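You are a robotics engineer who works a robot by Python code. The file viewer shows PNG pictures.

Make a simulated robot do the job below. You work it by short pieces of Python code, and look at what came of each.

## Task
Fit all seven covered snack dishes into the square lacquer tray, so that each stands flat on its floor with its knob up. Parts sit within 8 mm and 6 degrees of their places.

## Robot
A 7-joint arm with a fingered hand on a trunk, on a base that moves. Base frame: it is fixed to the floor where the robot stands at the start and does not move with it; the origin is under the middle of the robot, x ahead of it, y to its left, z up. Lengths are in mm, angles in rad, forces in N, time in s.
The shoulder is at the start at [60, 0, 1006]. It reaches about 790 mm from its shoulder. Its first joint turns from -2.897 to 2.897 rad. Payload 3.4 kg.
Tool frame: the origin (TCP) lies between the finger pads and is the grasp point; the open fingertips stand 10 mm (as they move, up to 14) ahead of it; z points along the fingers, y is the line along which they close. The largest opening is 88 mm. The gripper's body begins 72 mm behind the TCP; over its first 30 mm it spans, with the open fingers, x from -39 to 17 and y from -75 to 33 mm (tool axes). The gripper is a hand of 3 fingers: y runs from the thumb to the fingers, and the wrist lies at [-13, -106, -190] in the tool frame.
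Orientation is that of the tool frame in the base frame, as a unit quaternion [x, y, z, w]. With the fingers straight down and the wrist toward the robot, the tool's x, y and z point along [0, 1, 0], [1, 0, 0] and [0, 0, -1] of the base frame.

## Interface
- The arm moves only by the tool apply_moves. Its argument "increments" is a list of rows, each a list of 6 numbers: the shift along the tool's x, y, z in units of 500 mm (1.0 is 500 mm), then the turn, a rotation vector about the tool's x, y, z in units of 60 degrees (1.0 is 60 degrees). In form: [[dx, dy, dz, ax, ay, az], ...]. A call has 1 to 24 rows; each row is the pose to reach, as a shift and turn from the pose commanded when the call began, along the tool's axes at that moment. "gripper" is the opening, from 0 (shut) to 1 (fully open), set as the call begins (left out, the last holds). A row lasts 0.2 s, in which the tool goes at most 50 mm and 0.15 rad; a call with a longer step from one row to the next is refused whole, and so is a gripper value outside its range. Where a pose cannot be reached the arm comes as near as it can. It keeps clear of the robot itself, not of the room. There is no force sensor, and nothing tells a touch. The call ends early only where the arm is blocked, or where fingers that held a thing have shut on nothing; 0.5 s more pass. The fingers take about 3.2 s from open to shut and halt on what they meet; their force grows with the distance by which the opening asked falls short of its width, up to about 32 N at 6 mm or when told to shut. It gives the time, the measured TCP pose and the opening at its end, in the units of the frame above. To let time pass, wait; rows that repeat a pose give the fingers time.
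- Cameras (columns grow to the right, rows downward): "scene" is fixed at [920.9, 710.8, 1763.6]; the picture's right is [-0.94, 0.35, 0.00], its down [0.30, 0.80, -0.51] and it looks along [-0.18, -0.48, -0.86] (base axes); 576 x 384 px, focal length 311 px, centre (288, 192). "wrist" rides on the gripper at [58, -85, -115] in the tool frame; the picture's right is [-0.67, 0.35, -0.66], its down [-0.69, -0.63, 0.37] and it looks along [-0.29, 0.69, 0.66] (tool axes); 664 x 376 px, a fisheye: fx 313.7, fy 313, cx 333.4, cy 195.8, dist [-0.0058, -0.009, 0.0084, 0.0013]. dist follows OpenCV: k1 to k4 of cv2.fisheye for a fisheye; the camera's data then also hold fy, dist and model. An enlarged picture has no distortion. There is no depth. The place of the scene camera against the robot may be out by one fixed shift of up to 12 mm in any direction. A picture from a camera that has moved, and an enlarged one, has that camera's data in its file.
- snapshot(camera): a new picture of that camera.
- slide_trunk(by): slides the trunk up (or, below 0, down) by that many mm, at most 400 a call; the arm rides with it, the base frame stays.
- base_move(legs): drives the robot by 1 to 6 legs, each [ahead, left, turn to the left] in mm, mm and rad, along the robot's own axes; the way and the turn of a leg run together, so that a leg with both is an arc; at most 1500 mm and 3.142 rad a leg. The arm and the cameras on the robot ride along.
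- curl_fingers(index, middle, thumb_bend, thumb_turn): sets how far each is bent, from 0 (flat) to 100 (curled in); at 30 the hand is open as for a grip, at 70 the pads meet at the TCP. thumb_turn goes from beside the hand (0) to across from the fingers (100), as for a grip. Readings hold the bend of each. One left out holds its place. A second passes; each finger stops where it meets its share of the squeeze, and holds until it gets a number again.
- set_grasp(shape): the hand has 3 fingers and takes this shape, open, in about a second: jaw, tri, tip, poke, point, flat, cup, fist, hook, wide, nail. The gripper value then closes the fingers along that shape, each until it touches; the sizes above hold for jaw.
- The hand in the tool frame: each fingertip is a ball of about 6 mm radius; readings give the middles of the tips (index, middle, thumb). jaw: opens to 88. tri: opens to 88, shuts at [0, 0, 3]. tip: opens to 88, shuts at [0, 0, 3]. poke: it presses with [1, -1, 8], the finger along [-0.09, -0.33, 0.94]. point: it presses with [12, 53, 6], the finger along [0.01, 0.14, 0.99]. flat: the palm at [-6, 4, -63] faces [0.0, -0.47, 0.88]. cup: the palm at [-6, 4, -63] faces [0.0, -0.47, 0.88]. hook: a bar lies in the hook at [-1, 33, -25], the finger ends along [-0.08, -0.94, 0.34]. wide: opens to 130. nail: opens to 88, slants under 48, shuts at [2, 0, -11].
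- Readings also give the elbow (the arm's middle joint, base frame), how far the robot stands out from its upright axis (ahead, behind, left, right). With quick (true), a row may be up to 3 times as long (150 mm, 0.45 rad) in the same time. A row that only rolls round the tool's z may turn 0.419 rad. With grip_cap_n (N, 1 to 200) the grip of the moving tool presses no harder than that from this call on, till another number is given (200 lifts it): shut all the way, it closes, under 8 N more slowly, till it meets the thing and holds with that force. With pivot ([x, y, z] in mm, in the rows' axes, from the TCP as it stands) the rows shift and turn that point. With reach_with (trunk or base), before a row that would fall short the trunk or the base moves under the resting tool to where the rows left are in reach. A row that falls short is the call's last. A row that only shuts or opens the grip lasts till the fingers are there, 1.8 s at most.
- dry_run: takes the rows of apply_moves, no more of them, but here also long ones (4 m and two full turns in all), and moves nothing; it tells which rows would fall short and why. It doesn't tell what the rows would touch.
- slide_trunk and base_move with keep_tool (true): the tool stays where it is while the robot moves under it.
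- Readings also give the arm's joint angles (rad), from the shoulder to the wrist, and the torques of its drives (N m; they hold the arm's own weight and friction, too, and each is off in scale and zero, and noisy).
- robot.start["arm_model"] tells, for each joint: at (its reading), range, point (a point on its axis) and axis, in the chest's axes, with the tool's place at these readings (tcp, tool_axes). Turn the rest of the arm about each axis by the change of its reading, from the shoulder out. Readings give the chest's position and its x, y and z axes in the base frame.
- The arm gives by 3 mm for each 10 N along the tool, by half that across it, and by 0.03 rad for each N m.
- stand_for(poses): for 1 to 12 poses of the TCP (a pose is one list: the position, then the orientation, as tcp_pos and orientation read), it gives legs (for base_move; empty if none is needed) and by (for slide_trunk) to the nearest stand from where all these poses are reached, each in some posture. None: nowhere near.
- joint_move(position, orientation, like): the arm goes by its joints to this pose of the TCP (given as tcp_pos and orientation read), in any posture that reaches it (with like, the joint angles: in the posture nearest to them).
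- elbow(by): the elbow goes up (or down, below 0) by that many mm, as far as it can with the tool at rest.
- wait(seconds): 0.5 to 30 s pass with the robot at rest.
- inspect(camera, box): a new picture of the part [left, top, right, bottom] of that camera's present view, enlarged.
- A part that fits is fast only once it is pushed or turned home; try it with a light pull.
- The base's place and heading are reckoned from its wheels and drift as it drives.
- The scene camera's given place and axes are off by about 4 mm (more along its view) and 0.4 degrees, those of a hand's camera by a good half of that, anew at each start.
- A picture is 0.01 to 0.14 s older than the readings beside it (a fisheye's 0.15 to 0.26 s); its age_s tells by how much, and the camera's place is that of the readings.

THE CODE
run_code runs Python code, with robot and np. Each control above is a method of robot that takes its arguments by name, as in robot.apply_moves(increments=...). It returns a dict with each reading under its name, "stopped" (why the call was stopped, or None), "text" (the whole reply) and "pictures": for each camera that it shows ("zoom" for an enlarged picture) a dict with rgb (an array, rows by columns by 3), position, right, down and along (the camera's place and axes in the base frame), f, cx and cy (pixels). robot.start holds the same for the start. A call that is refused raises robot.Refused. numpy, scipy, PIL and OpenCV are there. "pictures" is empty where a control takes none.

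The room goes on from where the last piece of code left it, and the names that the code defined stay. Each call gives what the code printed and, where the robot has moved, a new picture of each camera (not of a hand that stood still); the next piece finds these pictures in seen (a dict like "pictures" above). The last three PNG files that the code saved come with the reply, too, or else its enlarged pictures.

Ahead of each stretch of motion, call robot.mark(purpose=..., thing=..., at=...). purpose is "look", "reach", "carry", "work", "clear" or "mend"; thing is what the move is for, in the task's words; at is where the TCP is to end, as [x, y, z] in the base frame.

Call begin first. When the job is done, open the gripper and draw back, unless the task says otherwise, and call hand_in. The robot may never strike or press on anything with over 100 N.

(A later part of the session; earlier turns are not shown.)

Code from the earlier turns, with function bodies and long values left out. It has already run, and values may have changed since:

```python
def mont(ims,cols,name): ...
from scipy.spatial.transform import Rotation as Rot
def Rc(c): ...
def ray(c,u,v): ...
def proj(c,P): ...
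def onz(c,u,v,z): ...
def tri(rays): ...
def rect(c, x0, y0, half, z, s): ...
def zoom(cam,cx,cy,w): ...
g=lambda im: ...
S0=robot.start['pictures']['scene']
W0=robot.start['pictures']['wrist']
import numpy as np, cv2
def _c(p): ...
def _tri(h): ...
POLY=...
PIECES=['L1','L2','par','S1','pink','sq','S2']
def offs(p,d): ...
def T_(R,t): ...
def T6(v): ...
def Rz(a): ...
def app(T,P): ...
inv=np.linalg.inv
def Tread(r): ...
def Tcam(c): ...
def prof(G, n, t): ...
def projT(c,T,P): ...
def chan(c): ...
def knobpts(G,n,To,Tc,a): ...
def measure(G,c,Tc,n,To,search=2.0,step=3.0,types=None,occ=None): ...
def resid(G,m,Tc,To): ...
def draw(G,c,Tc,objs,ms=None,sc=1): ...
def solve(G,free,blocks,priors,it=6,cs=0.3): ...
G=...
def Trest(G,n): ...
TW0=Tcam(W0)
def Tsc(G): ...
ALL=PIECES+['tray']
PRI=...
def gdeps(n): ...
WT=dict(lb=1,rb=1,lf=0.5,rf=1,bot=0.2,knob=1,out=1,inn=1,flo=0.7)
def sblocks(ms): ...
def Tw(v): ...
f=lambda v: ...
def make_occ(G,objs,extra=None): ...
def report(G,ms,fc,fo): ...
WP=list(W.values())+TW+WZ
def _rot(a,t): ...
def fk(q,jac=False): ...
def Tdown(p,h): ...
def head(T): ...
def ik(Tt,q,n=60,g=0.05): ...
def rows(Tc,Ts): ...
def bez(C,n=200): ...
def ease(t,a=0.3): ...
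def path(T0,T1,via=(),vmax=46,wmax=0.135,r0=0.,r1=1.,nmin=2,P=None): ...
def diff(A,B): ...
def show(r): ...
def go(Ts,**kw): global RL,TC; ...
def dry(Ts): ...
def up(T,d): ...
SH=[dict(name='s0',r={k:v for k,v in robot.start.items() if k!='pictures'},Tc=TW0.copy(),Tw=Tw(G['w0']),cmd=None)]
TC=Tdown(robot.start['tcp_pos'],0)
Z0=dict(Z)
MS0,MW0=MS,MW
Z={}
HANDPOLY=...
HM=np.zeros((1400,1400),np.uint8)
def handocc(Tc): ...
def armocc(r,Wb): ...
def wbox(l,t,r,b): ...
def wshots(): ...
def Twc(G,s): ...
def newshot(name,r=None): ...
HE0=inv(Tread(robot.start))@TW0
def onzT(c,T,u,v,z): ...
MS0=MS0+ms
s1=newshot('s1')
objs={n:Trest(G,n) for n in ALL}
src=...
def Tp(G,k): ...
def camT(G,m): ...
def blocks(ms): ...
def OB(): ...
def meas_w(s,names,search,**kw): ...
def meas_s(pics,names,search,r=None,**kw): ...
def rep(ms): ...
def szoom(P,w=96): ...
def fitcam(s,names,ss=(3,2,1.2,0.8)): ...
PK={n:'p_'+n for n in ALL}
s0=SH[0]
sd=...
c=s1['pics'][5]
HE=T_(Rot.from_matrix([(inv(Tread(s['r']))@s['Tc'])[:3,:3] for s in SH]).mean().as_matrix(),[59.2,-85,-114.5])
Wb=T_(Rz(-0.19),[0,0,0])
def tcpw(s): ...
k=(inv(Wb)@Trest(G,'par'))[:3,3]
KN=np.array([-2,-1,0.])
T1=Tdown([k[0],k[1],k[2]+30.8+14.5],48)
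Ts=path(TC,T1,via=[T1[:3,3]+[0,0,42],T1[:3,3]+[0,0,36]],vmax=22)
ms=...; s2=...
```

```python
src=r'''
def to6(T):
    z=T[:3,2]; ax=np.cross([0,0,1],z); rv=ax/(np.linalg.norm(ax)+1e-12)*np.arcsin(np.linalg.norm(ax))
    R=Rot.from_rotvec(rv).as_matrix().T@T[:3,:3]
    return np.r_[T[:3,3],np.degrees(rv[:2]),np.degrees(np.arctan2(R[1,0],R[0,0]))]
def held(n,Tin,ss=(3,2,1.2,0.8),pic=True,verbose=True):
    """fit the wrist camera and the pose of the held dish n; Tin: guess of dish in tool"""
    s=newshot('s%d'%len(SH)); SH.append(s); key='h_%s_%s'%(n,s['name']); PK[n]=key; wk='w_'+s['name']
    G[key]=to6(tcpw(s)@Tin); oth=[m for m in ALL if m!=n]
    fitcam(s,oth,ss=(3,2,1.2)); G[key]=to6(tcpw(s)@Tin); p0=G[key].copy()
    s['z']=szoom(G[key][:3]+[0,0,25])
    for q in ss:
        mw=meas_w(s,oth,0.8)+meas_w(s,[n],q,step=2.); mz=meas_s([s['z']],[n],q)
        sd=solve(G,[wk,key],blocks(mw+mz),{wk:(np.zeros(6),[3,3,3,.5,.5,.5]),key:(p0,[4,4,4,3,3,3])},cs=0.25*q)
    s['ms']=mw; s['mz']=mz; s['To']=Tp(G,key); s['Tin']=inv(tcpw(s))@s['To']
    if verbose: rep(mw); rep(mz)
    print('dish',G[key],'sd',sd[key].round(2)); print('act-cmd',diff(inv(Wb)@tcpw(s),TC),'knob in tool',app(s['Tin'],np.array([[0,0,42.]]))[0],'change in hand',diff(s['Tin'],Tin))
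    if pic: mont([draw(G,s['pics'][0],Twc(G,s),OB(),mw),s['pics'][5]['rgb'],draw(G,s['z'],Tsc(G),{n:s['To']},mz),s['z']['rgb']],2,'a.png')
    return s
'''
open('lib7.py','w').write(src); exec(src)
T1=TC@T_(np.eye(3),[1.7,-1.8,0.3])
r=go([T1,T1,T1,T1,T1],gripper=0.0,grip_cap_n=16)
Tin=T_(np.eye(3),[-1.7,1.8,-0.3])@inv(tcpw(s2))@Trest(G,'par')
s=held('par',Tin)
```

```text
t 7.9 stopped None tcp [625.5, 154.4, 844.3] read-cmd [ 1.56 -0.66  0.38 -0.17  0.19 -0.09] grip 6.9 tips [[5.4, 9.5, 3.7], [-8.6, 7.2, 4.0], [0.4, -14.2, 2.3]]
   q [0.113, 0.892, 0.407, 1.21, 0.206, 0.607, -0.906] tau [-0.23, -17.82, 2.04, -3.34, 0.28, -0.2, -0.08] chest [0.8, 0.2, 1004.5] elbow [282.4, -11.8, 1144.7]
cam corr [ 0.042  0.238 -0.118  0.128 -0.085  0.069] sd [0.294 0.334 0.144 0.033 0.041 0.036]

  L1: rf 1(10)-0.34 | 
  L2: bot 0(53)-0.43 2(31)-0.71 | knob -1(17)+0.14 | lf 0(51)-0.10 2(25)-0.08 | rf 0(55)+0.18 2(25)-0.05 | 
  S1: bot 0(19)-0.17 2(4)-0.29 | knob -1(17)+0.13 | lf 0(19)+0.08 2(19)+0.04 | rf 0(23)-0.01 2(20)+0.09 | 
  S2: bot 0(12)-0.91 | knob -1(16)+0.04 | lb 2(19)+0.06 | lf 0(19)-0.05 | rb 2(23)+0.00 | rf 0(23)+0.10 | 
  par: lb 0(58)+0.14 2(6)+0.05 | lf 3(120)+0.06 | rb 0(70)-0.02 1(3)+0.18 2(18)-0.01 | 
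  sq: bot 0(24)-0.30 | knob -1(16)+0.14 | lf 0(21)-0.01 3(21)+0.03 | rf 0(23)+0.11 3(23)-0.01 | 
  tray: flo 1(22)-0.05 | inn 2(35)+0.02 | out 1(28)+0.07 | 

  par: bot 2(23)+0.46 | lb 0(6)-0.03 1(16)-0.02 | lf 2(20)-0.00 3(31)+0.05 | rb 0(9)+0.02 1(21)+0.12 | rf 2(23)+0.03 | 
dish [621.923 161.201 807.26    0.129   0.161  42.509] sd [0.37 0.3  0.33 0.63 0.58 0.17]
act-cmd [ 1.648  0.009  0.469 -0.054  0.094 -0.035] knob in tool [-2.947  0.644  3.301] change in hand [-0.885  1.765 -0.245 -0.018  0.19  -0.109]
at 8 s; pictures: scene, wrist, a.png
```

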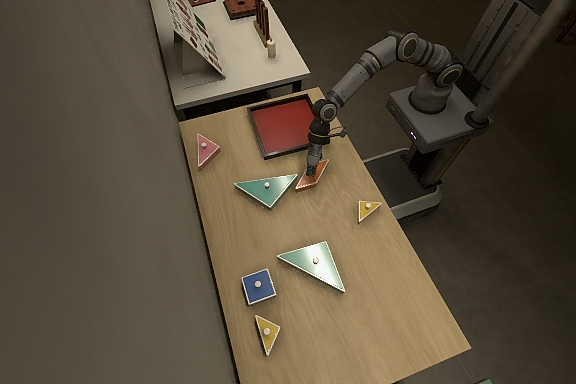

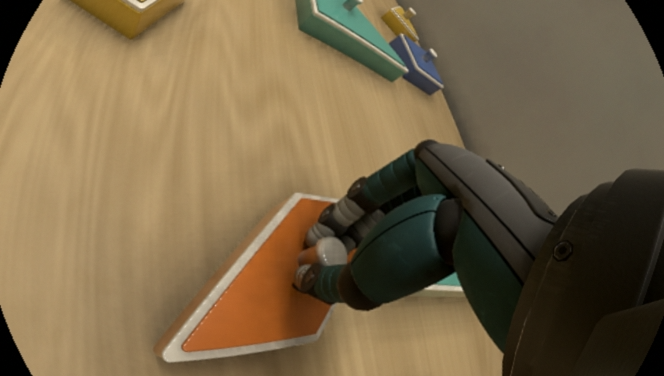

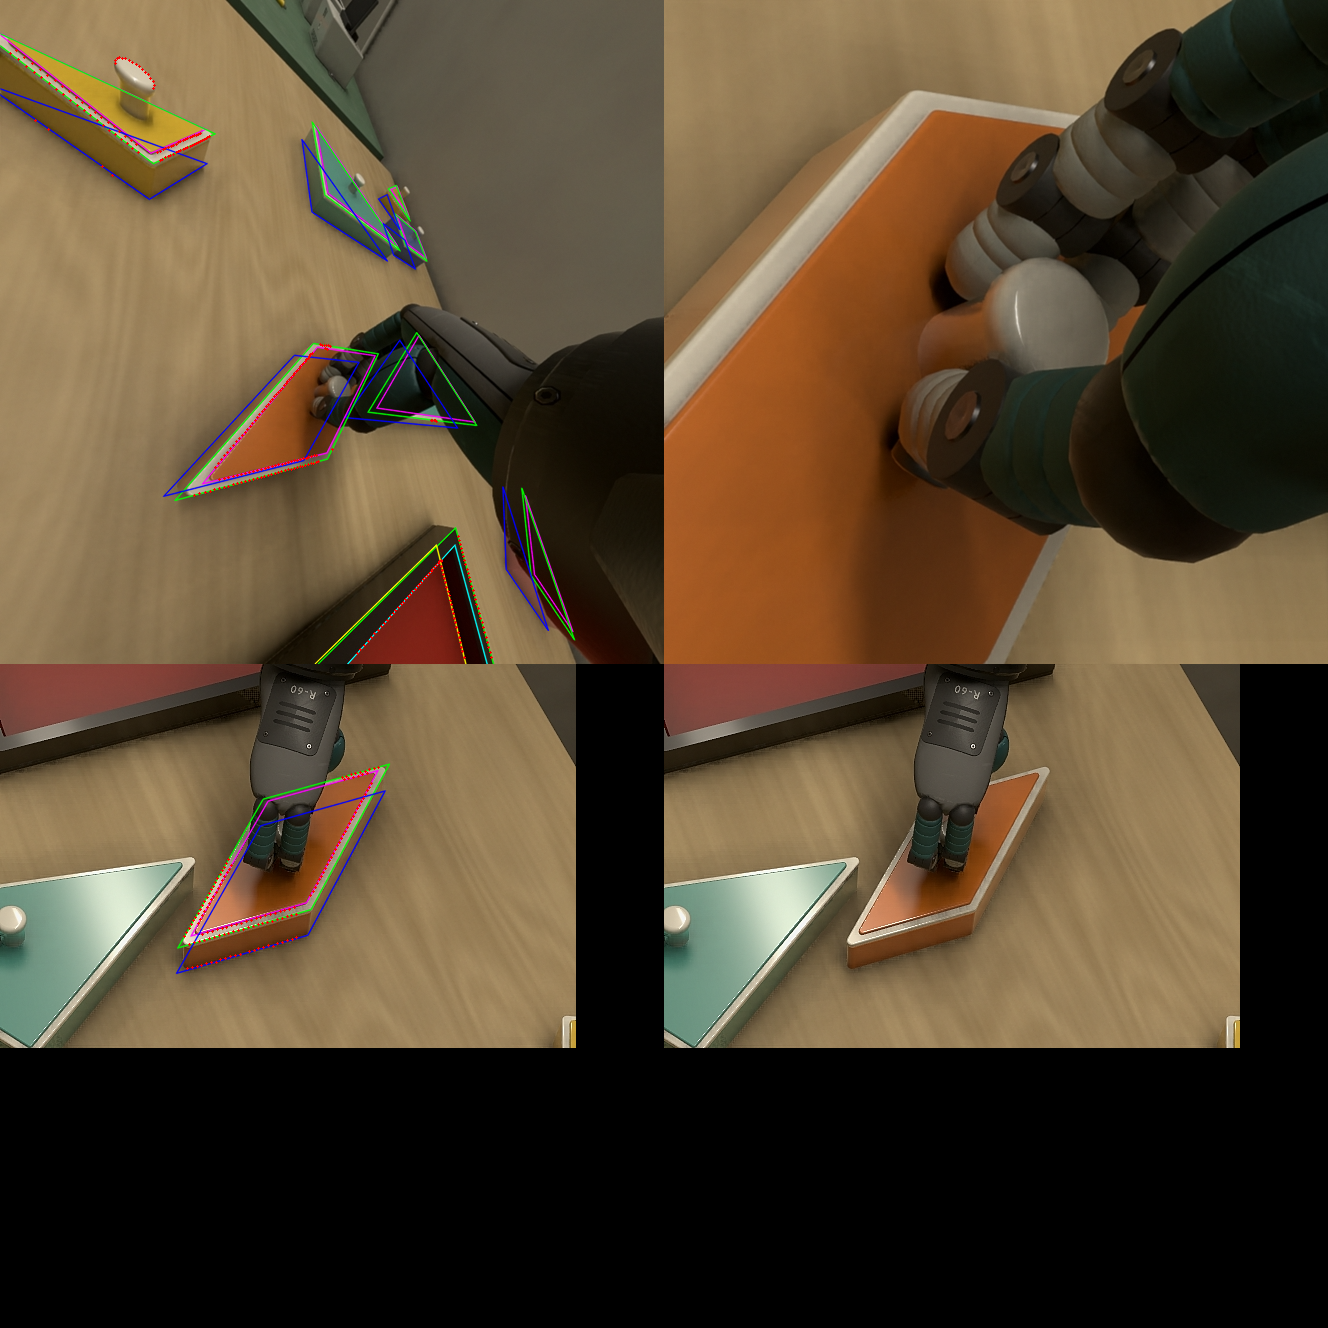

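```python
src=r'''
from scipy.optimize import minimize
NOM=dict(par=(-30,90,0),S1=(0,40,-90),L1=(-80,0,0),L2=(0,-80,90),sq=(60,0,-45),S2=(100,-60,180),pink=(80,80,45))
INS=0.6
def poly2(n,p,d=0.):
    q,nr=offs(POLY[n],d); R=Rz(p[2])[:2,:2]; return q@R.T+np.array(p[:2]),nr@R.T
ADJ=[]
for ia,a in enumerate(PIECES):
    qa,na=poly2(a,NOM[a])
    for b in PIECES[ia+1:]+['tray']:
        qb,nb=poly2(b,NOM.get(b,(0,0,0)))
        for i in range(len(qa)):
            for j in range(len(qb)):
                if abs(abs(na[i]@nb[j])-1)<1e-6 and abs((qb[j]-qa[i])@na[i])<1e-3:
                    t=np.array([-na[i,1],na[i,0]]); sa=sorted([0,(qa[(i+1)%len(qa)]-qa[i])@t]); sb=sorted([(qb[j]-qa[i])@t,(qb[(j+1)%len(qb)]-qa[i])@t])
                    lo,hi=max(sa[0],sb[0]),min(sa[1],sb[1])
                    if hi-lo>10: ADJ.append((a,i,b,j,[qa[i]+t*(lo+4),qa[i]+t*(hi-4)]))
def gaps(P):
    out=[]
    for a,i,b,j,pts in ADJ:
        if a not in P or (b!='tray' and b not in P): continue
        qa,na=poly2(a,P[a],-INS)
        if b=='tray': qb,nb=poly2(b,(0,0,0),G['tg'][3]); nb=-nb
        else: qb,nb=poly2(b,P[b],-INS)
        out.append((a,b,np.array([(p-qa[i])@na[i]+(p-qb[j])@nb[j] for p in pts])))
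    return out
def intray(T): v=to6(inv(Tp(G,PK['tray']))@T); return v[[0,1,5]]
def layout(wb=1.2):
    fixed={n:intray(Tp(G,PK[n])) for n in PIECES if PK[n].startswith('f_')}; fr=[n for n in PIECES if n not in fixed]
    def P(x): return {**fixed,**{n:np.array(NOM[n],float)+x[3*i:3*i+3] for i,n in enumerate(fr)}}
    def cost(x): return np.log(sum(np.exp(-2.5*(g+(wb if b=='tray' else 0))).sum() for a,b,g in gaps(P(x)) if a in fr or b in fr))
    return P(minimize(cost,np.zeros(3*len(fr))).x)
def pg(P,only=None): print('  gaps:',' '.join('%s|%s %.1f,%.1f;'%(a,b,*g) for a,b,g in gaps(P) if only in (None,a,b)))
def Ttarget(p,h): return Tp(G,PK['tray'])@T_(Rz(p[2]),[p[0],p[1],G['tg'][4]+h])
def arch(p0,p1,ztop,rad=45):
    p0=np.array(p0,float);p1=np.array(p1,float); a=np.r_[p0[:2],ztop]; b=np.r_[p1[:2],ztop]; L=np.linalg.norm(b-a); e=(b-a)/L; r=min(rad,L/2)
    return np.vstack([bez([p0,(p0+3*a)/4,a,a+e*r]),bez([a+e*r,b-e*r]),bez([b-e*r,b,(p1+3*b)/4,p1])])
'''
open('lib8.py','w').write(src); exec(src)
LAY=layout(); print({n:(LAY[n]-NOM[n]).round(2) for n in LAY}); pg(LAY)
Tin=s['Tin']
T1=inv(Wb)@Ttarget(LAY['par'],27)@inv(Tin); T1=Tdown(T1[:3,3],head(T1))
print(T1[:3,3],head(T1))
Ts=path(TC,T1,P=arch(TC[:3,3],T1[:3,3],TC[2,3]+60),vmax=28,r0=0.18,r1=0.92)
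print(np.array([[*T[:3,3],head(T)] for T in Ts]).round(1))
if dry(Ts):
    robot.mark(purpose='carry',thing='orange parallelogram snack dish',at=(T1[:3,3]-[0,0,27]).tolist())
    r=go(Ts)
    s=held('par',Tin)
    print('in tray',intray(s['To'])-LAY['par'])
```

```text
{'L1': array([-1.01, -0.63, -0.  ]), 'L2': array([-0.47, -1.01, -0.01]), 'par': array([-0.97,  0.82,  0.06]), 'S1': array([-0.51,  0.12,  0.04]), 'pink': array([0.66, 0.67, 0.01]), 'sq': array([ 0.27, -0.33,  0.01]), 'S2': array([ 0.79, -1.04,  0.  ])}
  gaps: L1|L2 1.8,1.9; L1|par 2.2,2.2; L1|S1 2.1,2.0; L1|tray 0.5,0.5; L2|sq 2.2,2.2; L2|S2 2.1,2.1; L2|tray 0.5,0.5; par|S1 1.9,2.0; par|pink 2.2,2.2; par|tray 0.7,0.8; S1|sq 2.1,2.1; pink|sq 2.2,2.2; pink|tray 0.8,0.9; pink|tray 0.8,0.9; sq|S2 2.1,2.1; S2|tray 0.7,0.7;
[601.238 -12.479 878.737] 2.3938803335442165
[[623.9 155.1 847.8  48. ]
 [623.9 155.  859.3  48. ]
 [623.7 153.6 878.3  48. ]
 [621.9 140.  899.3  43. ]
 [618.3 113.3 903.9  35.6]
 [614.6  85.9 903.9  28.3]
 [610.9  58.6 903.9  20.9]
 [607.2  31.2 903.9  13.6]
 [603.7   5.3 902.5   6.6]
 [601.5 -10.7 893.8   2.4]
 [601.2 -12.5 882.6   2.4]
 [601.2 -12.5 878.7   2.4]]
12 every row is in reach
t 10.8 stopped None tcp [601.9, -13.2, 879.6] read-cmd [ 0.66 -0.72  0.86 -0.17  0.16  0.04] grip 4.8 tips [[4.1, 8.1, 3.0], [-9.1, 7.6, 3.2], [-0.7, -10.8, 2.9]]
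   q [0.082, 0.527, 0.016, 1.63, 0.176, 0.349, -0.262] tau [-0.37, -16.59, 0.2, -4.04, 0.2, -0.89, -0.05] chest [0.7, 0.0, 1004.5] elbow [220.4, -10.3, 1213.9]
cam corr [1.138 1.362 2.707 0.046 0.184 0.175] sd [0.212 0.285 0.229 0.044 0.04  0.041]

  L1: bot 1(89)-0.32 | knob -1(33)+0.67 | lf 0(85)-0.14 1(134)+0.00 | rf 1(152)-0.03 | 
  par: lb 0(58)+0.09 2(9)-0.01 | lf 3(121)+0.12 | rb 0(70)-0.02 1(3)+0.03 2(21)-0.11 | 
  pink: knob -1(8)-0.27 | lf 2(30)+0.06 | rf 2(35)+0.14 | 
  tray: flo 0(113)-0.04 1(26)+0.12 | inn 2(128)-0.25 | out 0(33)+0.45 1(27)+0.32 3(36)-0.00 | 

  par: bot 2(14)+0.29 | knob -1(9)+0.17 | lb 0(17)+0.00 1(12)+0.01 | lf 2(20)-0.00 3(31)-0.01 | rb 0(20)-0.04 1(16)+0.09 | rf 2(23)+0.07 3(35)-0.06 | 
dish [595.765  -7.079 844.648  -1.216   2.402  -1.75 ] sd [0.19 0.32 0.28 0.34 0.22 0.2 ]
act-cmd [ 1.744  2.17   2.779 -0.357  0.294  0.059] knob in tool [-3.522  1.128  3.1  ] change in hand [-1.269 -1.149 -0.234  2.235 -0.925 -1.259]
in tray [0.45  0.736 1.311]
at 11 s; pictures: scene, wrist, a.png
```

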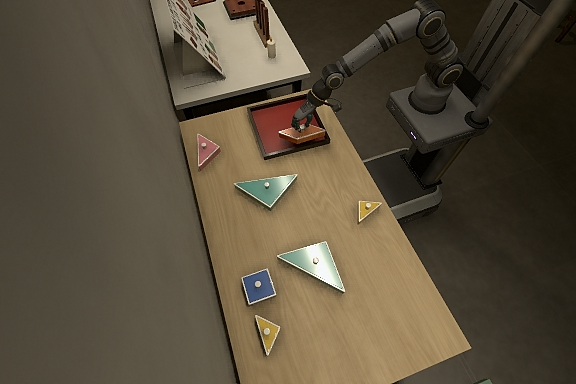

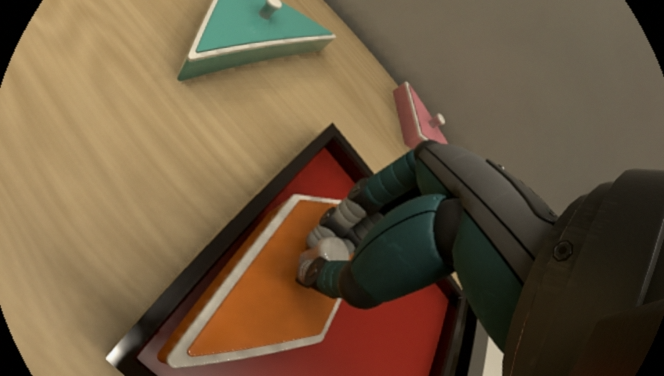

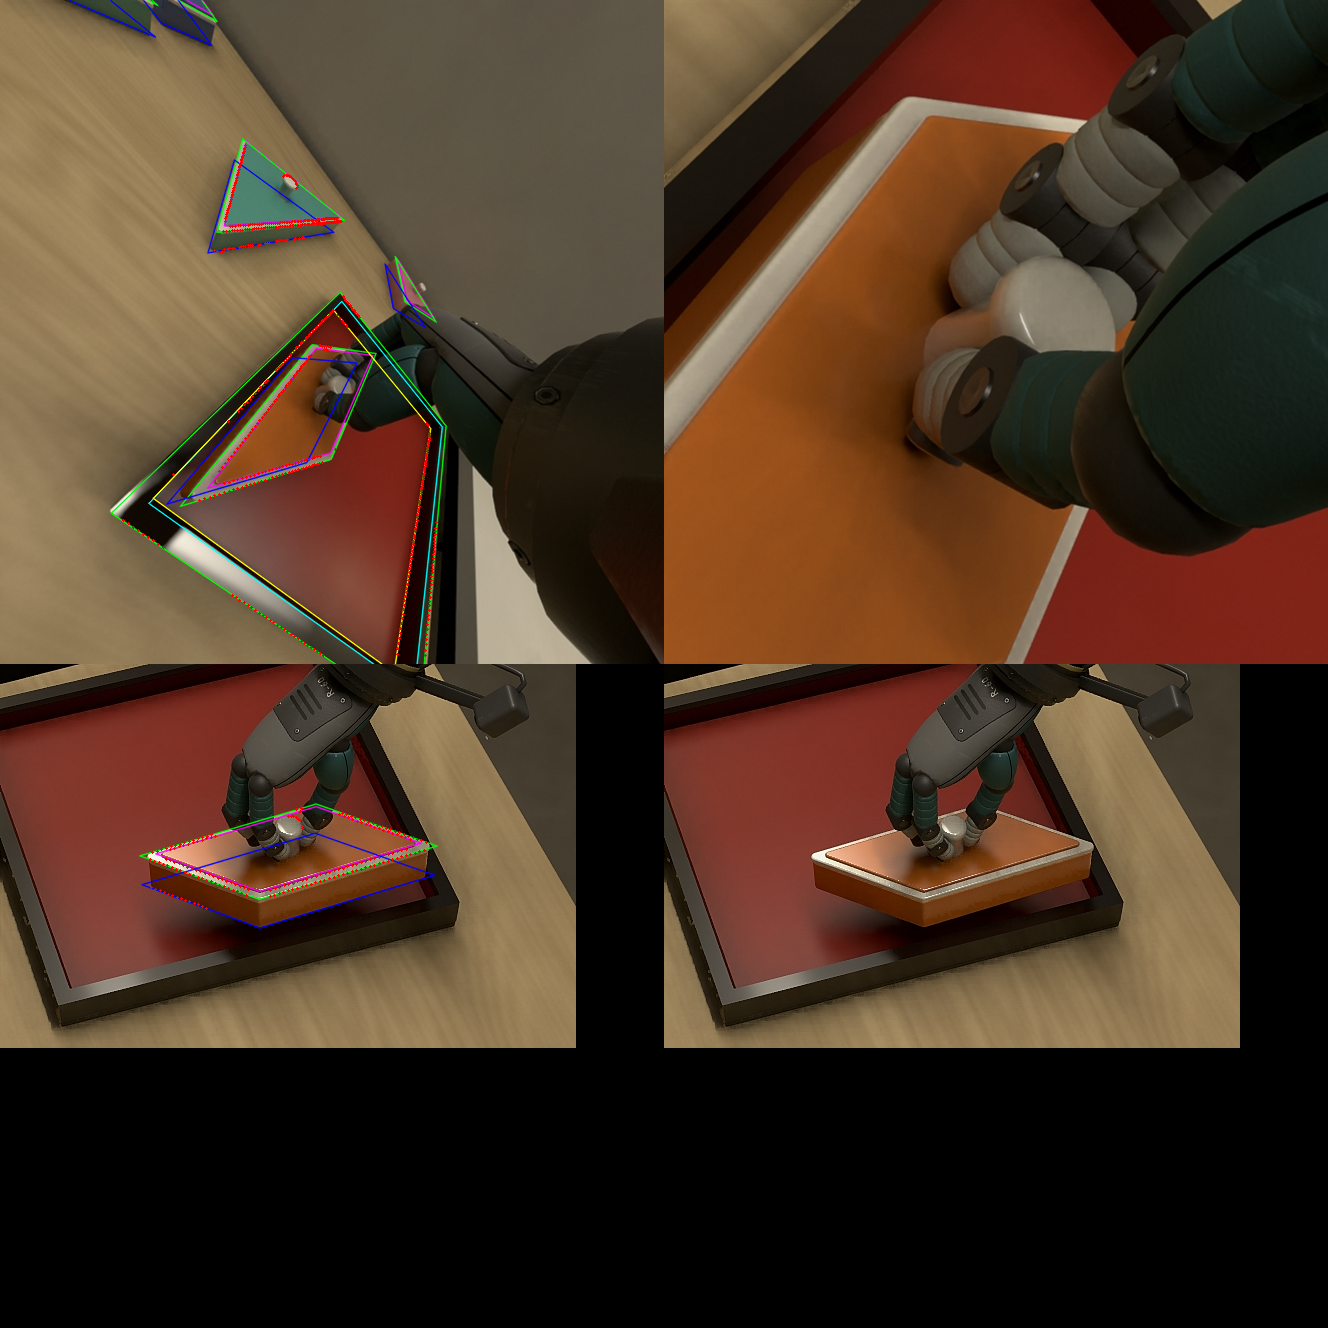

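```python
s4=s; s3=SH[3]
s4['pics']+= [wbox(80,300,200,376),wbox(280,100,400,200),wbox(400,260,520,376),wbox(380,70,460,150)]
PKnow=dict(PK)
G['g_pink'][1]=30.8; G['p_pink'][1]+=1.3
def tie(G): 
    g=np.array([G['g_'+n] for n in PIECES]); return np.r_[g[:,1]-g[:,1].mean(),g[:,0]]
TIE=[(['g_'+n for n in PIECES],tie,-1e4)]
for n in PIECES: PRI.pop('g_'+n,None)
s0['pics']=WP
for q in [2,1.2,0.8,0.8]:
    PK={n:'p_'+n for n in ALL}; PK['par']='p_par0'
    MS0=[m for n in ALL for m in meas_s([Z0[n]],[n],q,r=s0['r'])]; s0['ms']=meas_w(s0,ALL,q)
    s0['ms']=[m for m in s0['ms']]
    PK['par']='p_par'; MS0+=meas_s([Z['par']],['par'],q,r=s1['r'])
    for s_ in (s1,s2): s_['ms']=meas_w(s_,ALL,q)
    PK=dict(PKnow); s4['ms']=meas_w(s4,ALL,q); s4['mz']=meas_s([s4['z']],['par'],q)
    sd=solve(G,['w_s0','w_s1','w_s2','w_s4',PK['par'],'sc','zt','pg','tg','kg','p_par0']+['p_'+n for n in ALL]+['g_'+n for n in PIECES],blocks(MS0+s0['ms']+s1['ms']+s2['ms']+s4['ms']+s4['mz'])+TIE,PRI,cs=0.25*q)
for k in sd: print(k,G[k],sd[k])
rep(MS0); rep(s0['ms']); rep(s4['ms'])
for s_ in SH:
    print(s_['name'],'world-camdata',diff(Twc(G,s_),s_['Tc']),'cam in read',(inv(Tread(s_['r']))@s_['Tc'])[:3,3], None if s_['cmd'] is None else diff(inv(Wb)@tcpw(s_),s_['cmd']))
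mont([draw(G,dict(c,rgb=g(c['rgb'])),Twc(G,s4),OB()) for c in s4['pics'][6:]],2,'a.png')
```

```text
w_s0 [-7.537  8.915  7.443 -0.012 -0.128 -0.2  ] [1.383 1.889 1.353 0.04  0.034 0.028]
w_s1 [-0.038  0.674 -0.119  0.145 -0.022 -0.062] [1.111 1.272 1.632 0.029 0.033 0.034]
w_s2 [ 0.798 -0.39  -0.319  0.165 -0.138  0.219] [0.996 1.283 1.72  0.029 0.035 0.03 ]
w_s4 [ 0.7    2.709  1.197 -0.194  0.013 -0.046] [1.012 1.447 1.65  0.053 0.04  0.048]
h_par_s4 [595.227  -7.522 842.939  -1.122   2.462  -1.841] [0.874 1.566 1.989 0.369 0.233 0.193]
sc [ 0.274 -0.367] [0.029 0.036]
zt [805.228] [2.036]
pg [-4.737 -0.84   2.48  -4.811  1.91  -0.922  2.778 -1.177] [0.089 0.095 0.172 0.105 0.201 0.121 0.196 0.32 ]
tg [13.278 26.217  3.268  1.129  8.508] [0.317 0.398 0.286 0.302 0.411]
kg [ 6.34   2.373 19.886] [0.325 0.345 0.278]
p_par0 [551.834 177.81   42.195] [0.951 1.182 0.073]
p_L1 [793.547 159.211  78.808] [0.626 1.207 0.045]
p_L2 [ 742.025  463.318 -139.07 ] [0.685 0.677 0.053]
p_par [620.792 160.18   42.561] [0.834 1.224 0.092]
p_S1 [507.21  354.465 -71.833] [1.017 0.855 0.15 ]
p_pink [956.234 -88.76  168.736] [0.592 1.74  0.081]
p_sq [926.081 468.955  -1.092] [0.582 0.659 0.167]
p_S2 [942.231 596.292 179.539] [0.589 0.512 0.158]
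p_tray [ 621.034 -100.961   -3.126] [0.859 1.749 0.03 ]
g_L1 [ 0.    32.208] [0.01  0.389]
g_L2 [-0.    32.208] [0.01  0.389]
g_par [-0.001 32.208] [0.01  0.389]
g_S1 [ 0.    32.208] [0.01  0.389]
g_pink [-0.    32.208] [0.01  0.389]
g_sq [ 0.001 32.208] [0.01  0.389]
g_S2 [ 0.    32.208] [0.01  0.389]

  L1: bot 0(34)+0.05 2(1)+0.02 | knob -1(17)+0.03 | lb 1(68)+0.00 | lf 0(47)-0.06 2(47)-0.08 | rb 1(74)+0.04 | rf 0(51)+0.06 2(51)+0.02 | 
  L2: bot 1(2)-0.07 | knob -1(2)+0.73 | lb 0(47)-0.14 2(47)-0.07 | lf 1(68)-0.09 | rb 0(51)+0.08 2(51)+0.13 | rf 1(74)+0.09 | 
  S1: knob -1(17)+0.02 | lb 2(16)+0.00 | lf 0(19)-0.07 1(28)-0.01 | rb 2(23)-0.02 | rf 1(34)-0.03 | 
  S2: knob -1(17)+0.00 | lb 0(19)-0.05 1(28)-0.01 | lf 2(19)-0.22 | rb 0(23)+0.05 1(34)-0.04 | 
  par: bot 2(41)+0.37 | knob -1(34)+0.00 | lb 0(37)+0.01 1(62)-0.03 | lf 2(40)-0.02 3(56)+0.00 | rb 0(41)-0.01 1(70)+0.07 | rf 2(46)+0.04 | 
  pink: bot 2(24)+0.53 | knob -1(17)+0.05 | lb 0(30)+0.05 1(45)-0.05 | lf 2(30)-0.00 | rb 0(35)-0.04 1(51)+0.05 | rf 2(35)+0.04 | 
  sq: knob -1(17)-0.28 | lb 0(21)+0.05 1(21)+0.03 3(21)-0.01 | lf 2(21)+0.15 | rb 0(24)-0.06 1(24)-0.16 3(24)-0.05 | rf 2(23)-0.08 | 
  tray: flo 0(77)+0.03 3(75)-0.04 | inn 1(69)+0.05 2(78)-0.03 | out 0(85)-0.03 3(85)+0.03 | 

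  L1: bot 1(86)-0.08 | knob -1(18)-0.17 | lb 0(62)+0.06 | lf 1(101)-0.07 | rb 0(68)-0.19 | rf 1(110)-0.01 | 
  S1: bot 2(3)+0.01 | knob -1(1)+0.16 | lb 1(5)+0.26 | lf 0(19)-0.03 2(7)-0.02 | rb 1(7)-0.12 | rf 2(8)-0.04 | 
  par: bot 0(54)-0.20 | knob -1(51)-0.09 | lb 2(44)-0.04 3(93)+0.07 | lf 0(60)-0.05 1(67)+0.18 | rb 2(46)-0.10 3(104)-0.03 | rf 0(69)+0.01 | 
  pink: bot 0(67)-0.11 2(44)-0.35 | knob -1(34)-0.02 | lf 0(60)-0.04 2(59)+0.00 | rf 0(70)+0.01 2(70)-0.00 | 
  tray: flo 0(30)+0.03 1(123)+0.05 2(187)+0.00 | inn 3(58)-0.04 | out 0(69)-0.01 1(135)-0.07 2(228)-0.01 | 

  L1: bot 1(92)-0.24 | knob -1(33)+0.20 | lf 0(85)+0.13 1(131)+0.05 | rf 1(152)+0.00 | 
  par: lb 0(41)+0.04 2(8)+0.09 | lf 3(82)+0.27 | rb 0(50)-0.08 1(3)-0.09 2(16)-0.05 | rf 3(96)-0.15 | 
  pink: bot 2(89)+0.03 | knob -1(34)-0.08 | lf 0(2)+0.11 2(60)-0.05 | rf 2(70)-0.03 | 
  tray: flo 0(156)-0.01 1(40)-0.06 | inn 2(98)+0.41 | out 0(33)+0.46 1(40)-0.09 3(46)+0.02 | 
s0 world-camdata [-7.537  8.915  7.443 -0.012 -0.128 -0.2  ] cam in read [  58.9  -86.8 -114.7] None
s1 world-camdata [-8.455  8.178  6.541  0.046 -0.164 -0.185] cam in read [  58.199  -83.994 -115.634] [-0.15   0.199 -1.48   0.017 -0.308 -0.017]
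s2 world-camdata [-6.467  7.327  7.054  0.073 -0.114 -0.089] cam in read [  58.536  -84.204 -115.301] [ 2.274 -0.335 -0.035 -0.007  0.052  0.128]
s3 world-camdata [-6.242  8.361  7.551  0.142 -0.052 -0.229] cam in read [  59.151  -85.163 -114.996] [ 1.648  0.009  0.469 -0.054  0.094 -0.035]
s4 world-camdata [-6.148  9.988  8.648 -0.232 -0.007 -0.477] cam in read [  59.812  -84.658 -115.222] [ 1.283  1.531  2.231 -0.36   0.171 -0.009]
at 11 s; pictures: a.png
```

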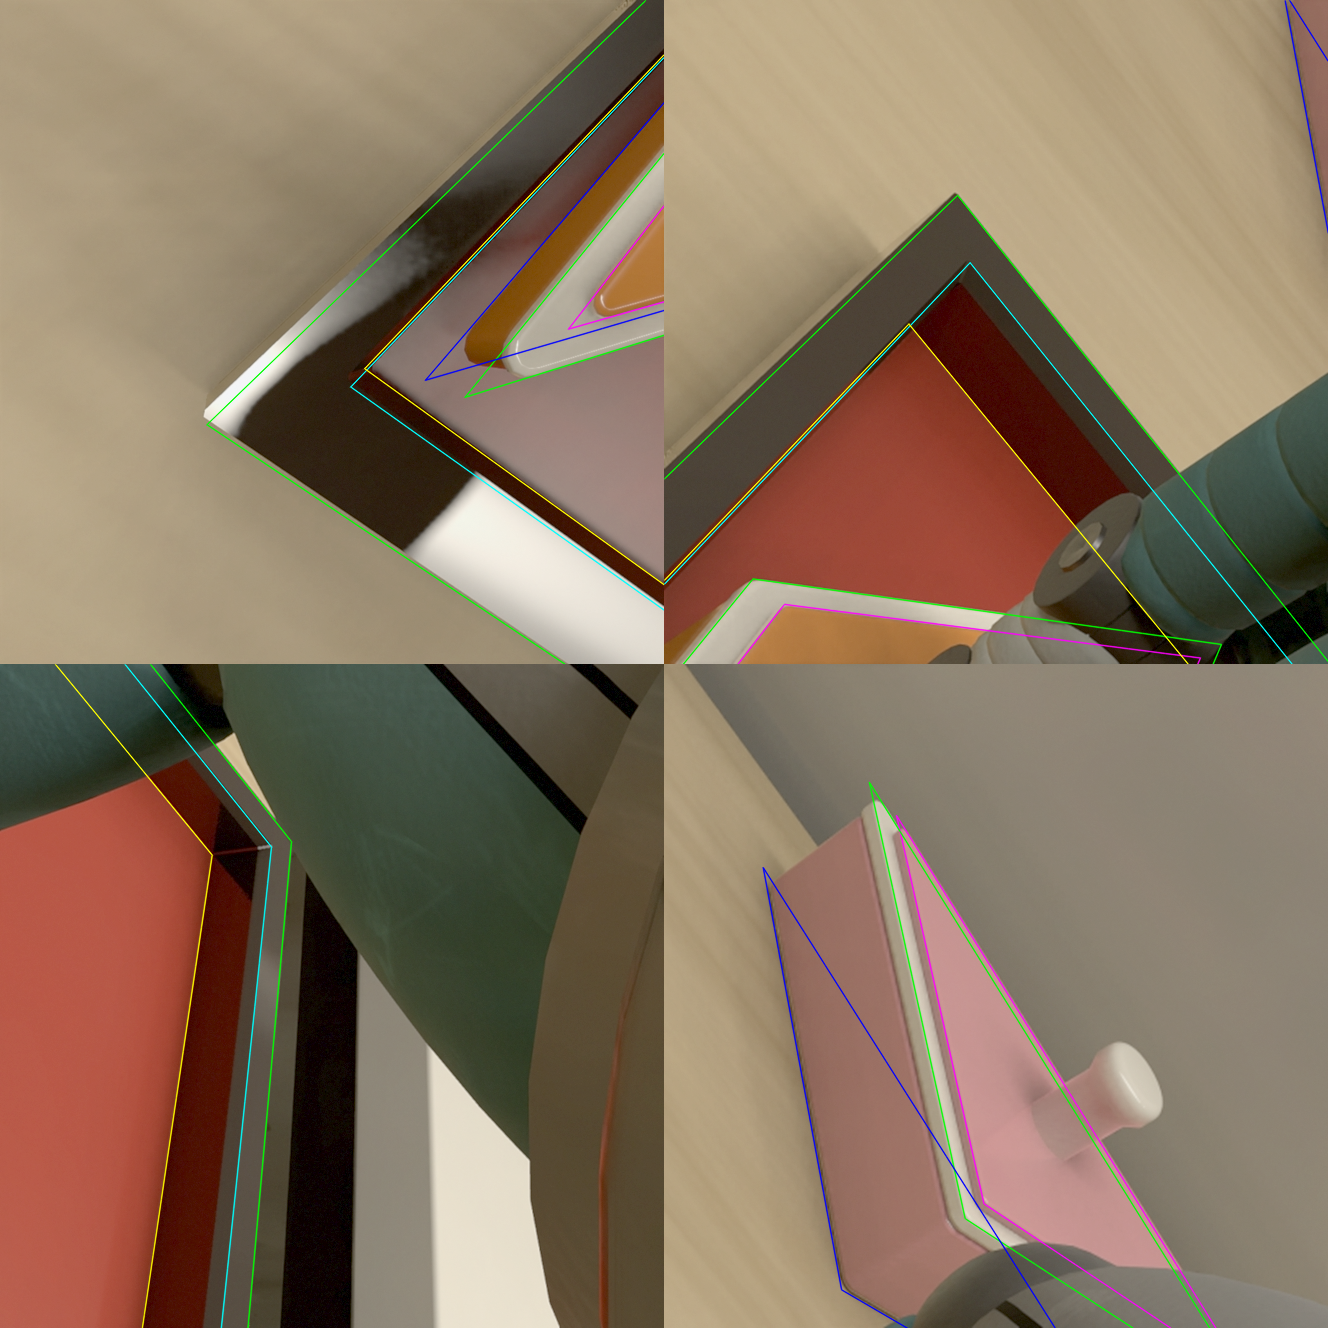

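```python
src=open('lib1.py').read()
src=src.replace("flo=(g[3],g[4]))[t]","flo=(g[3],g[4]),cb=(g[3],g[1]-3.))[t]")
src=src.replace("['out','inn','flo'] if n=='tray'","['out','inn','flo','cb'] if n=='tray'")
src=src.replace("if t in('lb','rb','out') and slope>-0.03: continue","if t in('lb','rb') and slope>-0.03: continue\n            if t=='out' and slope>0.3: continue\n            if t=='inn' and slope<(0.7 if cl[2]<600 else 0.15): continue\n            if t=='cb' and not (0<slope<0.45): continue")
src=src.replace("if t=='flo' and slope>-0.15: continue","if t=='flo' and slope>0: continue")
src=src.replace("elif t=='flo': sig","elif t in('flo','cb'): sig")
src=src.replace("if gr[b]<4 or","if gr[b]<(12 if t=='out' else 4) or")
open('lib1.py','w').write(src); exec(src); WT['cb']=0.7
for q in [2,1.2,0.8,0.8]:
    PK={n:'p_'+n for n in ALL}; PK['par']='p_par0'
    MS0=[m for n in ALL for m in meas_s([Z0[n]],[n],q,r=s0['r'])]; s0['ms']=meas_w(s0,ALL,q)
    PK['par']='p_par'; MS0+=meas_s([Z['par']],['par'],q,r=s1['r'])
    for s_ in (s1,s2): s_['ms']=meas_w(s_,ALL,q)
    PK=dict(PKnow); s4['ms']=meas_w(s4,ALL,q); s4['mz']=meas_s([s4['z']],['par'],q)
    sd=solve(G,['w_s0','w_s1','w_s2','w_s4',PK['par'],'sc','zt','pg','tg','kg','p_par0']+['p_'+n for n in ALL]+['g_'+n for n in PIECES],blocks(MS0+s0['ms']+s1['ms']+s2['ms']+s4['ms']+s4['mz'])+TIE,PRI,cs=0.25*q)
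for k in sd: print(k,G[k],sd[k])
rep([m for m in MS0 if m['n']=='tray']); rep(s0['ms']); rep(s2['ms']); rep(s4['ms']); rep(s4['mz'])
for s_ in SH:
    print(s_['name'],'world-camdata',diff(Twc(G,s_),s_['Tc']), None if s_['cmd'] is None else diff(inv(Wb)@tcpw(s_),s_['cmd']))
mont([draw(G,dict(c,rgb=g(c['rgb'])),Twc(G,s4),OB(),s4['ms']) for c in s4['pics'][6:8]],2,'a.png')
```

```text
Traceback (most recent call last):
  File "code21", line 14, in <module>
    for s_ in (s1,s2): s_['ms']=meas_w(s_,ALL,q)
                                ~~~~~~^^^^^^^^^^
IndexError: invalid index to scalar variable.
at 11 s; pictures: none, as the robot has not moved
```

```python
s2=SH[2]
for q in [2,1.2,0.8,0.8]:
    PK={n:'p_'+n for n in ALL}; PK['par']='p_par0'
    MS0=[m for n in ALL for m in meas_s([Z0[n]],[n],q,r=s0['r'])]; s0['ms']=meas_w(s0,ALL,q)
    PK['par']='p_par'; MS0+=meas_s([Z['par']],['par'],q,r=s1['r'])
    for s_ in (s1,s2): s_['ms']=meas_w(s_,ALL,q)
    PK=dict(PKnow); s4['ms']=meas_w(s4,ALL,q); s4['mz']=meas_s([s4['z']],['par'],q)
    sd=solve(G,['w_s0','w_s1','w_s2','w_s4',PK['par'],'sc','zt','pg','tg','kg','p_par0']+['p_'+n for n in ALL]+['g_'+n for n in PIECES],blocks(MS0+s0['ms']+s1['ms']+s2['ms']+s4['ms']+s4['mz'])+TIE,PRI,cs=0.25*q)
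for k in sd: print(k,G[k],sd[k])
rep([m for m in MS0 if m['n']=='tray']); rep(s0['ms']); rep(s2['ms']); rep(s4['ms']); rep(s4['mz'])
for s_ in SH:
    print(s_['name'],'world-camdata',diff(Twc(G,s_),s_['Tc']), None if s_['cmd'] is None else diff(inv(Wb)@tcpw(s_),s_['cmd']))
mont([draw(G,dict(c,rgb=g(c['rgb'])),Twc(G,s4),OB(),s4['ms']) for c in s4['pics'][6:8]],2,'a.png')
```

```text
w_s0 [-6.993  9.682  7.741 -0.021 -0.124 -0.211] [1.365 1.999 1.42  0.04  0.036 0.034]
w_s1 [ 0.575  1.212  0.116  0.151 -0.018 -0.062] [1.134 1.336 1.664 0.032 0.034 0.037]
w_s2 [ 1.321  0.15  -0.038  0.169 -0.133  0.216] [1.02  1.343 1.748 0.029 0.035 0.03 ]
w_s4 [ 0.57   1.483  1.58  -0.008 -0.034  0.129] [1.056 1.558 1.701 0.038 0.04  0.036]
h_par_s4 [595.598  -8.241 841.902  -1.438   2.023  -1.357] [0.927 1.672 2.004 0.398 0.281 0.248]
sc [ 0.283 -0.384] [0.037 0.038]
zt [805.565] [2.058]
pg [-4.751 -0.857  2.485 -4.842  1.956 -0.999  2.853 -1.225] [0.093 0.096 0.177 0.106 0.207 0.124 0.204 0.324]
tg [13.305 26.108  3.135  1.271  8.248] [0.288 0.374 0.319 0.26  0.372]
kg [ 6.383  2.339 19.855] [0.324 0.345 0.283]
p_par0 [552.326 178.319  42.17 ] [0.969 1.252 0.074]
p_L1 [793.896 159.681  78.822] [0.662 1.275 0.045]
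p_L2 [ 742.422  463.62  -139.07 ] [0.716 0.766 0.053]
p_par [621.261 160.701  42.531] [0.862 1.291 0.093]
p_S1 [507.752 354.866 -71.834] [1.041 0.934 0.15 ]
p_pink [956.506 -88.155 168.728] [0.639 1.803 0.082]
p_sq [926.365 469.242  -1.091] [0.63  0.748 0.179]
p_S2 [942.507 596.498 179.536] [0.634 0.629 0.158]
p_tray [ 621.6   -100.318   -3.125] [0.876 1.829 0.03 ]
g_L1 [ 0.001 32.278] [0.01  0.396]
g_L2 [-0.001 32.279] [0.01  0.396]
g_par [-0.001 32.279] [0.01  0.396]
g_S1 [ 0.    32.279] [0.01  0.396]
g_pink [-0.    32.279] [0.01  0.396]
g_sq [ 0.001 32.279] [0.01  0.396]
g_S2 [ 0.    32.279] [0.01  0.396]

  tray: cb 1(74)+0.02 | flo 0(77)+0.01 3(75)-0.02 | inn 2(78)-0.00 | out 0(85)-0.02 1(7)-0.07 3(85)+0.01 | 

  L1: bot 1(88)-0.06 | knob -1(18)-0.16 | lb 0(62)+0.04 | lf 1(101)-0.07 | rb 0(68)-0.21 | rf 1(110)-0.00 | 
  S1: bot 2(3)+0.01 | knob -1(2)+0.15 | lb 1(5)+0.27 | lf 0(19)-0.00 2(7)-0.01 | rb 1(7)-0.11 | rf 2(8)-0.04 | 
  par: bot 0(54)-0.19 | knob -1(51)-0.07 | lb 2(44)-0.03 3(93)+0.06 | lf 0(60)-0.04 1(67)+0.18 | rb 2(46)-0.09 3(104)-0.05 | rf 0(69)-0.00 | 
  pink: bot 0(67)-0.09 2(45)-0.32 | knob -1(34)-0.02 | lf 0(60)-0.04 2(59)+0.02 | rf 0(70)+0.01 2(70)+0.00 | 
  tray: flo 0(30)+0.15 1(123)+0.03 2(188)+0.05 | out 0(68)-0.00 1(135)-0.06 2(228)-0.00 | 

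  L1: lf 1(4)+0.45 | rf 1(16)-0.30 | 
  L2: bot 0(45)+0.42 2(40)-0.25 | knob -1(17)+0.05 | lf 0(51)-0.01 2(24)-0.03 | rf 0(55)+0.11 2(24)-0.09 | 
  S1: bot 0(17)-0.10 2(1)-0.37 | knob -1(17)+0.07 | lf 0(19)+0.09 2(19)+0.07 | rf 0(23)-0.01 2(19)+0.01 | 
  S2: bot 0(13)+0.36 | knob -1(16)+0.01 | lb 2(19)+0.11 | lf 0(19)-0.01 | rb 2(23)+0.04 | rf 0(23)-0.05 | 
  par: lb 0(40)+0.13 2(9)+0.04 | lf 3(77)+0.09 | rb 0(46)-0.05 1(2)+0.05 2(15)-0.07 | 
  sq: bot 0(23)+0.66 | knob -1(17)+0.01 | lf 0(21)+0.10 3(21)+0.17 | rf 0(23)+0.05 3(23)-0.05 | 
  tray: flo 1(21)-0.07 | inn 2(33)-0.04 | out 1(27)+0.07 | 

  L1: bot 1(101)-0.43 | knob -1(34)-0.00 | lf 0(86)+0.17 1(133)-0.05 | rf 1(152)+0.04 | 
  par: lb 0(41)-0.00 2(12)-0.36 | lf 3(82)+0.52 | rb 0(50)-0.07 1(3)-0.63 2(16)-0.51 | 
  pink: bot 2(89)+0.02 | knob -1(34)-0.04 | lf 0(2)+0.07 2(60)-0.03 | rf 2(70)+0.00 | 
  tray: cb 2(213)-0.07 | flo 0(156)+0.03 1(41)-0.01 3(83)-0.06 | out 0(26)+0.34 1(41)-0.02 2(217)-0.04 3(32)+0.02 | 

  par: bot 2(13)+0.48 | knob -1(6)+0.25 | lb 0(16)+0.03 1(12)+0.02 | lf 2(20)-0.01 3(31)+0.05 | rb 0(20)-0.06 1(16)+0.06 | rf 2(23)-0.00 3(35)-0.08 | 
s0 world-camdata [-6.993  9.682  7.741 -0.021 -0.124 -0.211] None
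s1 world-camdata [-7.842  8.715  6.775  0.051 -0.159 -0.186] [ 0.453  0.748 -1.251  0.023 -0.304 -0.018]
s2 world-camdata [-5.944  7.867  7.335  0.076 -0.109 -0.093] [ 2.788  0.206  0.24  -0.004  0.057  0.124]
s3 world-camdata [-6.242  8.361  7.551  0.142 -0.052 -0.229] [ 1.648  0.009  0.469 -0.054  0.094 -0.035]
s4 world-camdata [-6.278  8.762  9.031 -0.045 -0.054 -0.302] [ 1.42   0.944  2.502 -0.173  0.124  0.166]
at 11 s; pictures: a.png
```

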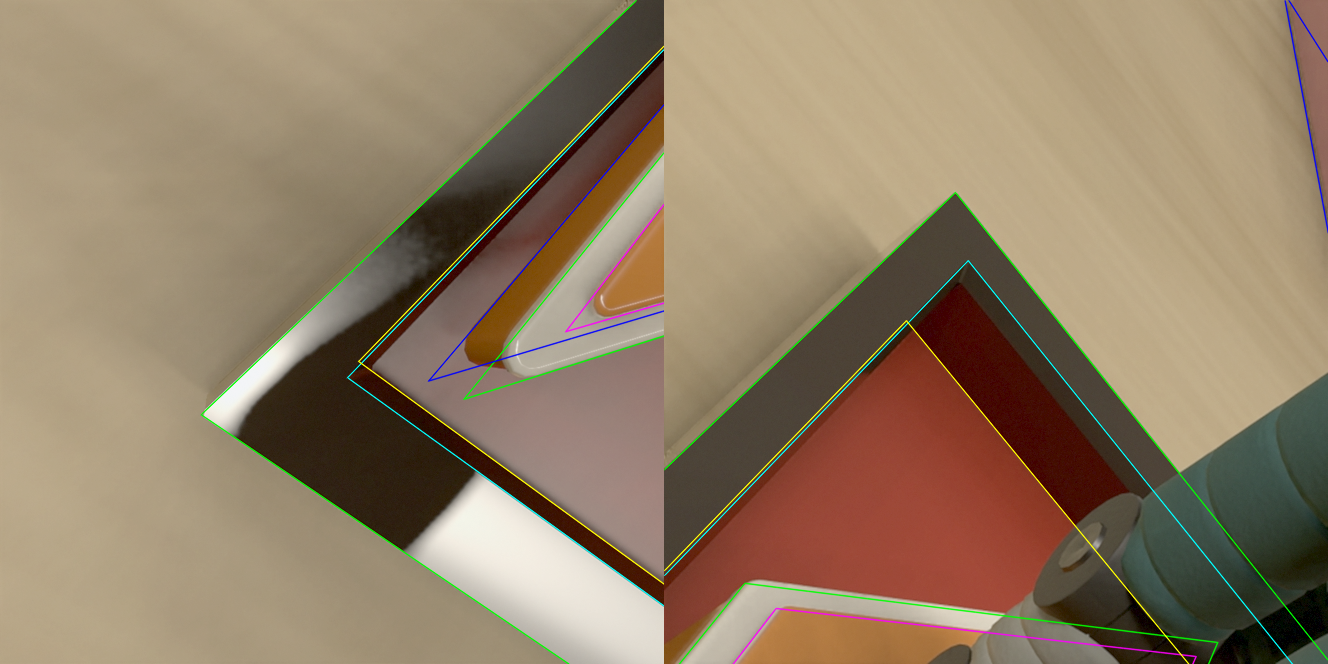

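```python
src=open('lib1.py').read()
src=src.replace("s2=np.sqrt(2)","SQ2=np.sqrt(2)").replace("_tri(s2)","_tri(SQ2)").replace("(s2,0),(s2,s2),(0,s2)","(SQ2,0),(SQ2,SQ2),(0,SQ2)")
src=src.replace("if t in('rf','bot') and slope<0.2: continue","if t=='bot' and slope<0.25: continue\n            if t=='rf' and slope<0: continue")
src=src.replace("if t in('lb','rb') and slope>-0.03","if t in('lb','rb') and slope>0").replace("if t in('lf','inn') and slope<0.03","if t in('lf','inn') and slope<0")
open('lib1.py','w').write(src); exec(src)
key=PK['par']
for q in [3,2.5,2,1.5,1.2,0.8]:
    mw=meas_w(s4,['par'],q,step=2.); mz=meas_s([s4['z']],['par'],q)
    sd=solve(G,[key],blocks(mw+mz),{},cs=0.4*q,it=10); print(G[key])
rep(mw); rep(mz); print(sd)
for nm,ms in (('wrist only',mw),('scene only',mz)):
    G2={k:v.copy() for k,v in G.items()}; sd=solve(G2,[key],blocks(ms),{},cs=0.4,it=10); print(nm,G2[key],sd[key])
s4['To']=Tp(G,key); s4['Tin']=inv(tcpw(s4))@s4['To']
mont([draw(G,c,Twc(G,s4),{'par':s4['To']},mw) for c in [s4['pics'][i] for i in (3,5,6)]]+[draw(G,s4['z'],Tsc(G),{'par':s4['To']},mz)],2,'a.png')
```

```text
[595.574  -8.007 842.052  -1.168   1.995  -1.464]
[595.576  -8.021 842.047  -1.199   1.996  -1.454]
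[595.583  -8.043 842.05   -1.248   2.001  -1.436]
[595.58   -8.055 842.043  -1.297   1.994  -1.415]
[595.582  -8.06  842.041  -1.321   1.988  -1.398]
[595.566  -8.047 842.039  -1.326   1.986  -1.387]

  par: lb 0(59)-0.05 2(12)-0.23 | lf 3(124)+0.61 | rb 0(77)-0.14 1(3)-0.71 2(28)-0.38 | rf 3(141)-0.12 | 

  par: bot 2(13)+0.45 | knob -1(6)+0.35 | lb 0(17)+0.05 1(12)+0.02 | lf 2(20)-0.09 3(31)+0.05 | rb 0(20)-0.05 1(16)+0.05 | rf 2(23)-0.08 3(35)-0.06 | 
{'h_par_s4': array([0.169, 0.213, 0.152, 0.335, 0.182, 0.133])}
wrist only [593.668  -6.422 844.573   0.665   4.106  -2.248] [1.299 1.569 1.011 2.258 1.74  0.449]
scene only [594.337  -9.746 839.954  -1.389   3.004  -2.209] [1.095 2.395 2.721 0.555 0.645 0.629]
at 11 s; pictures: a.png
```

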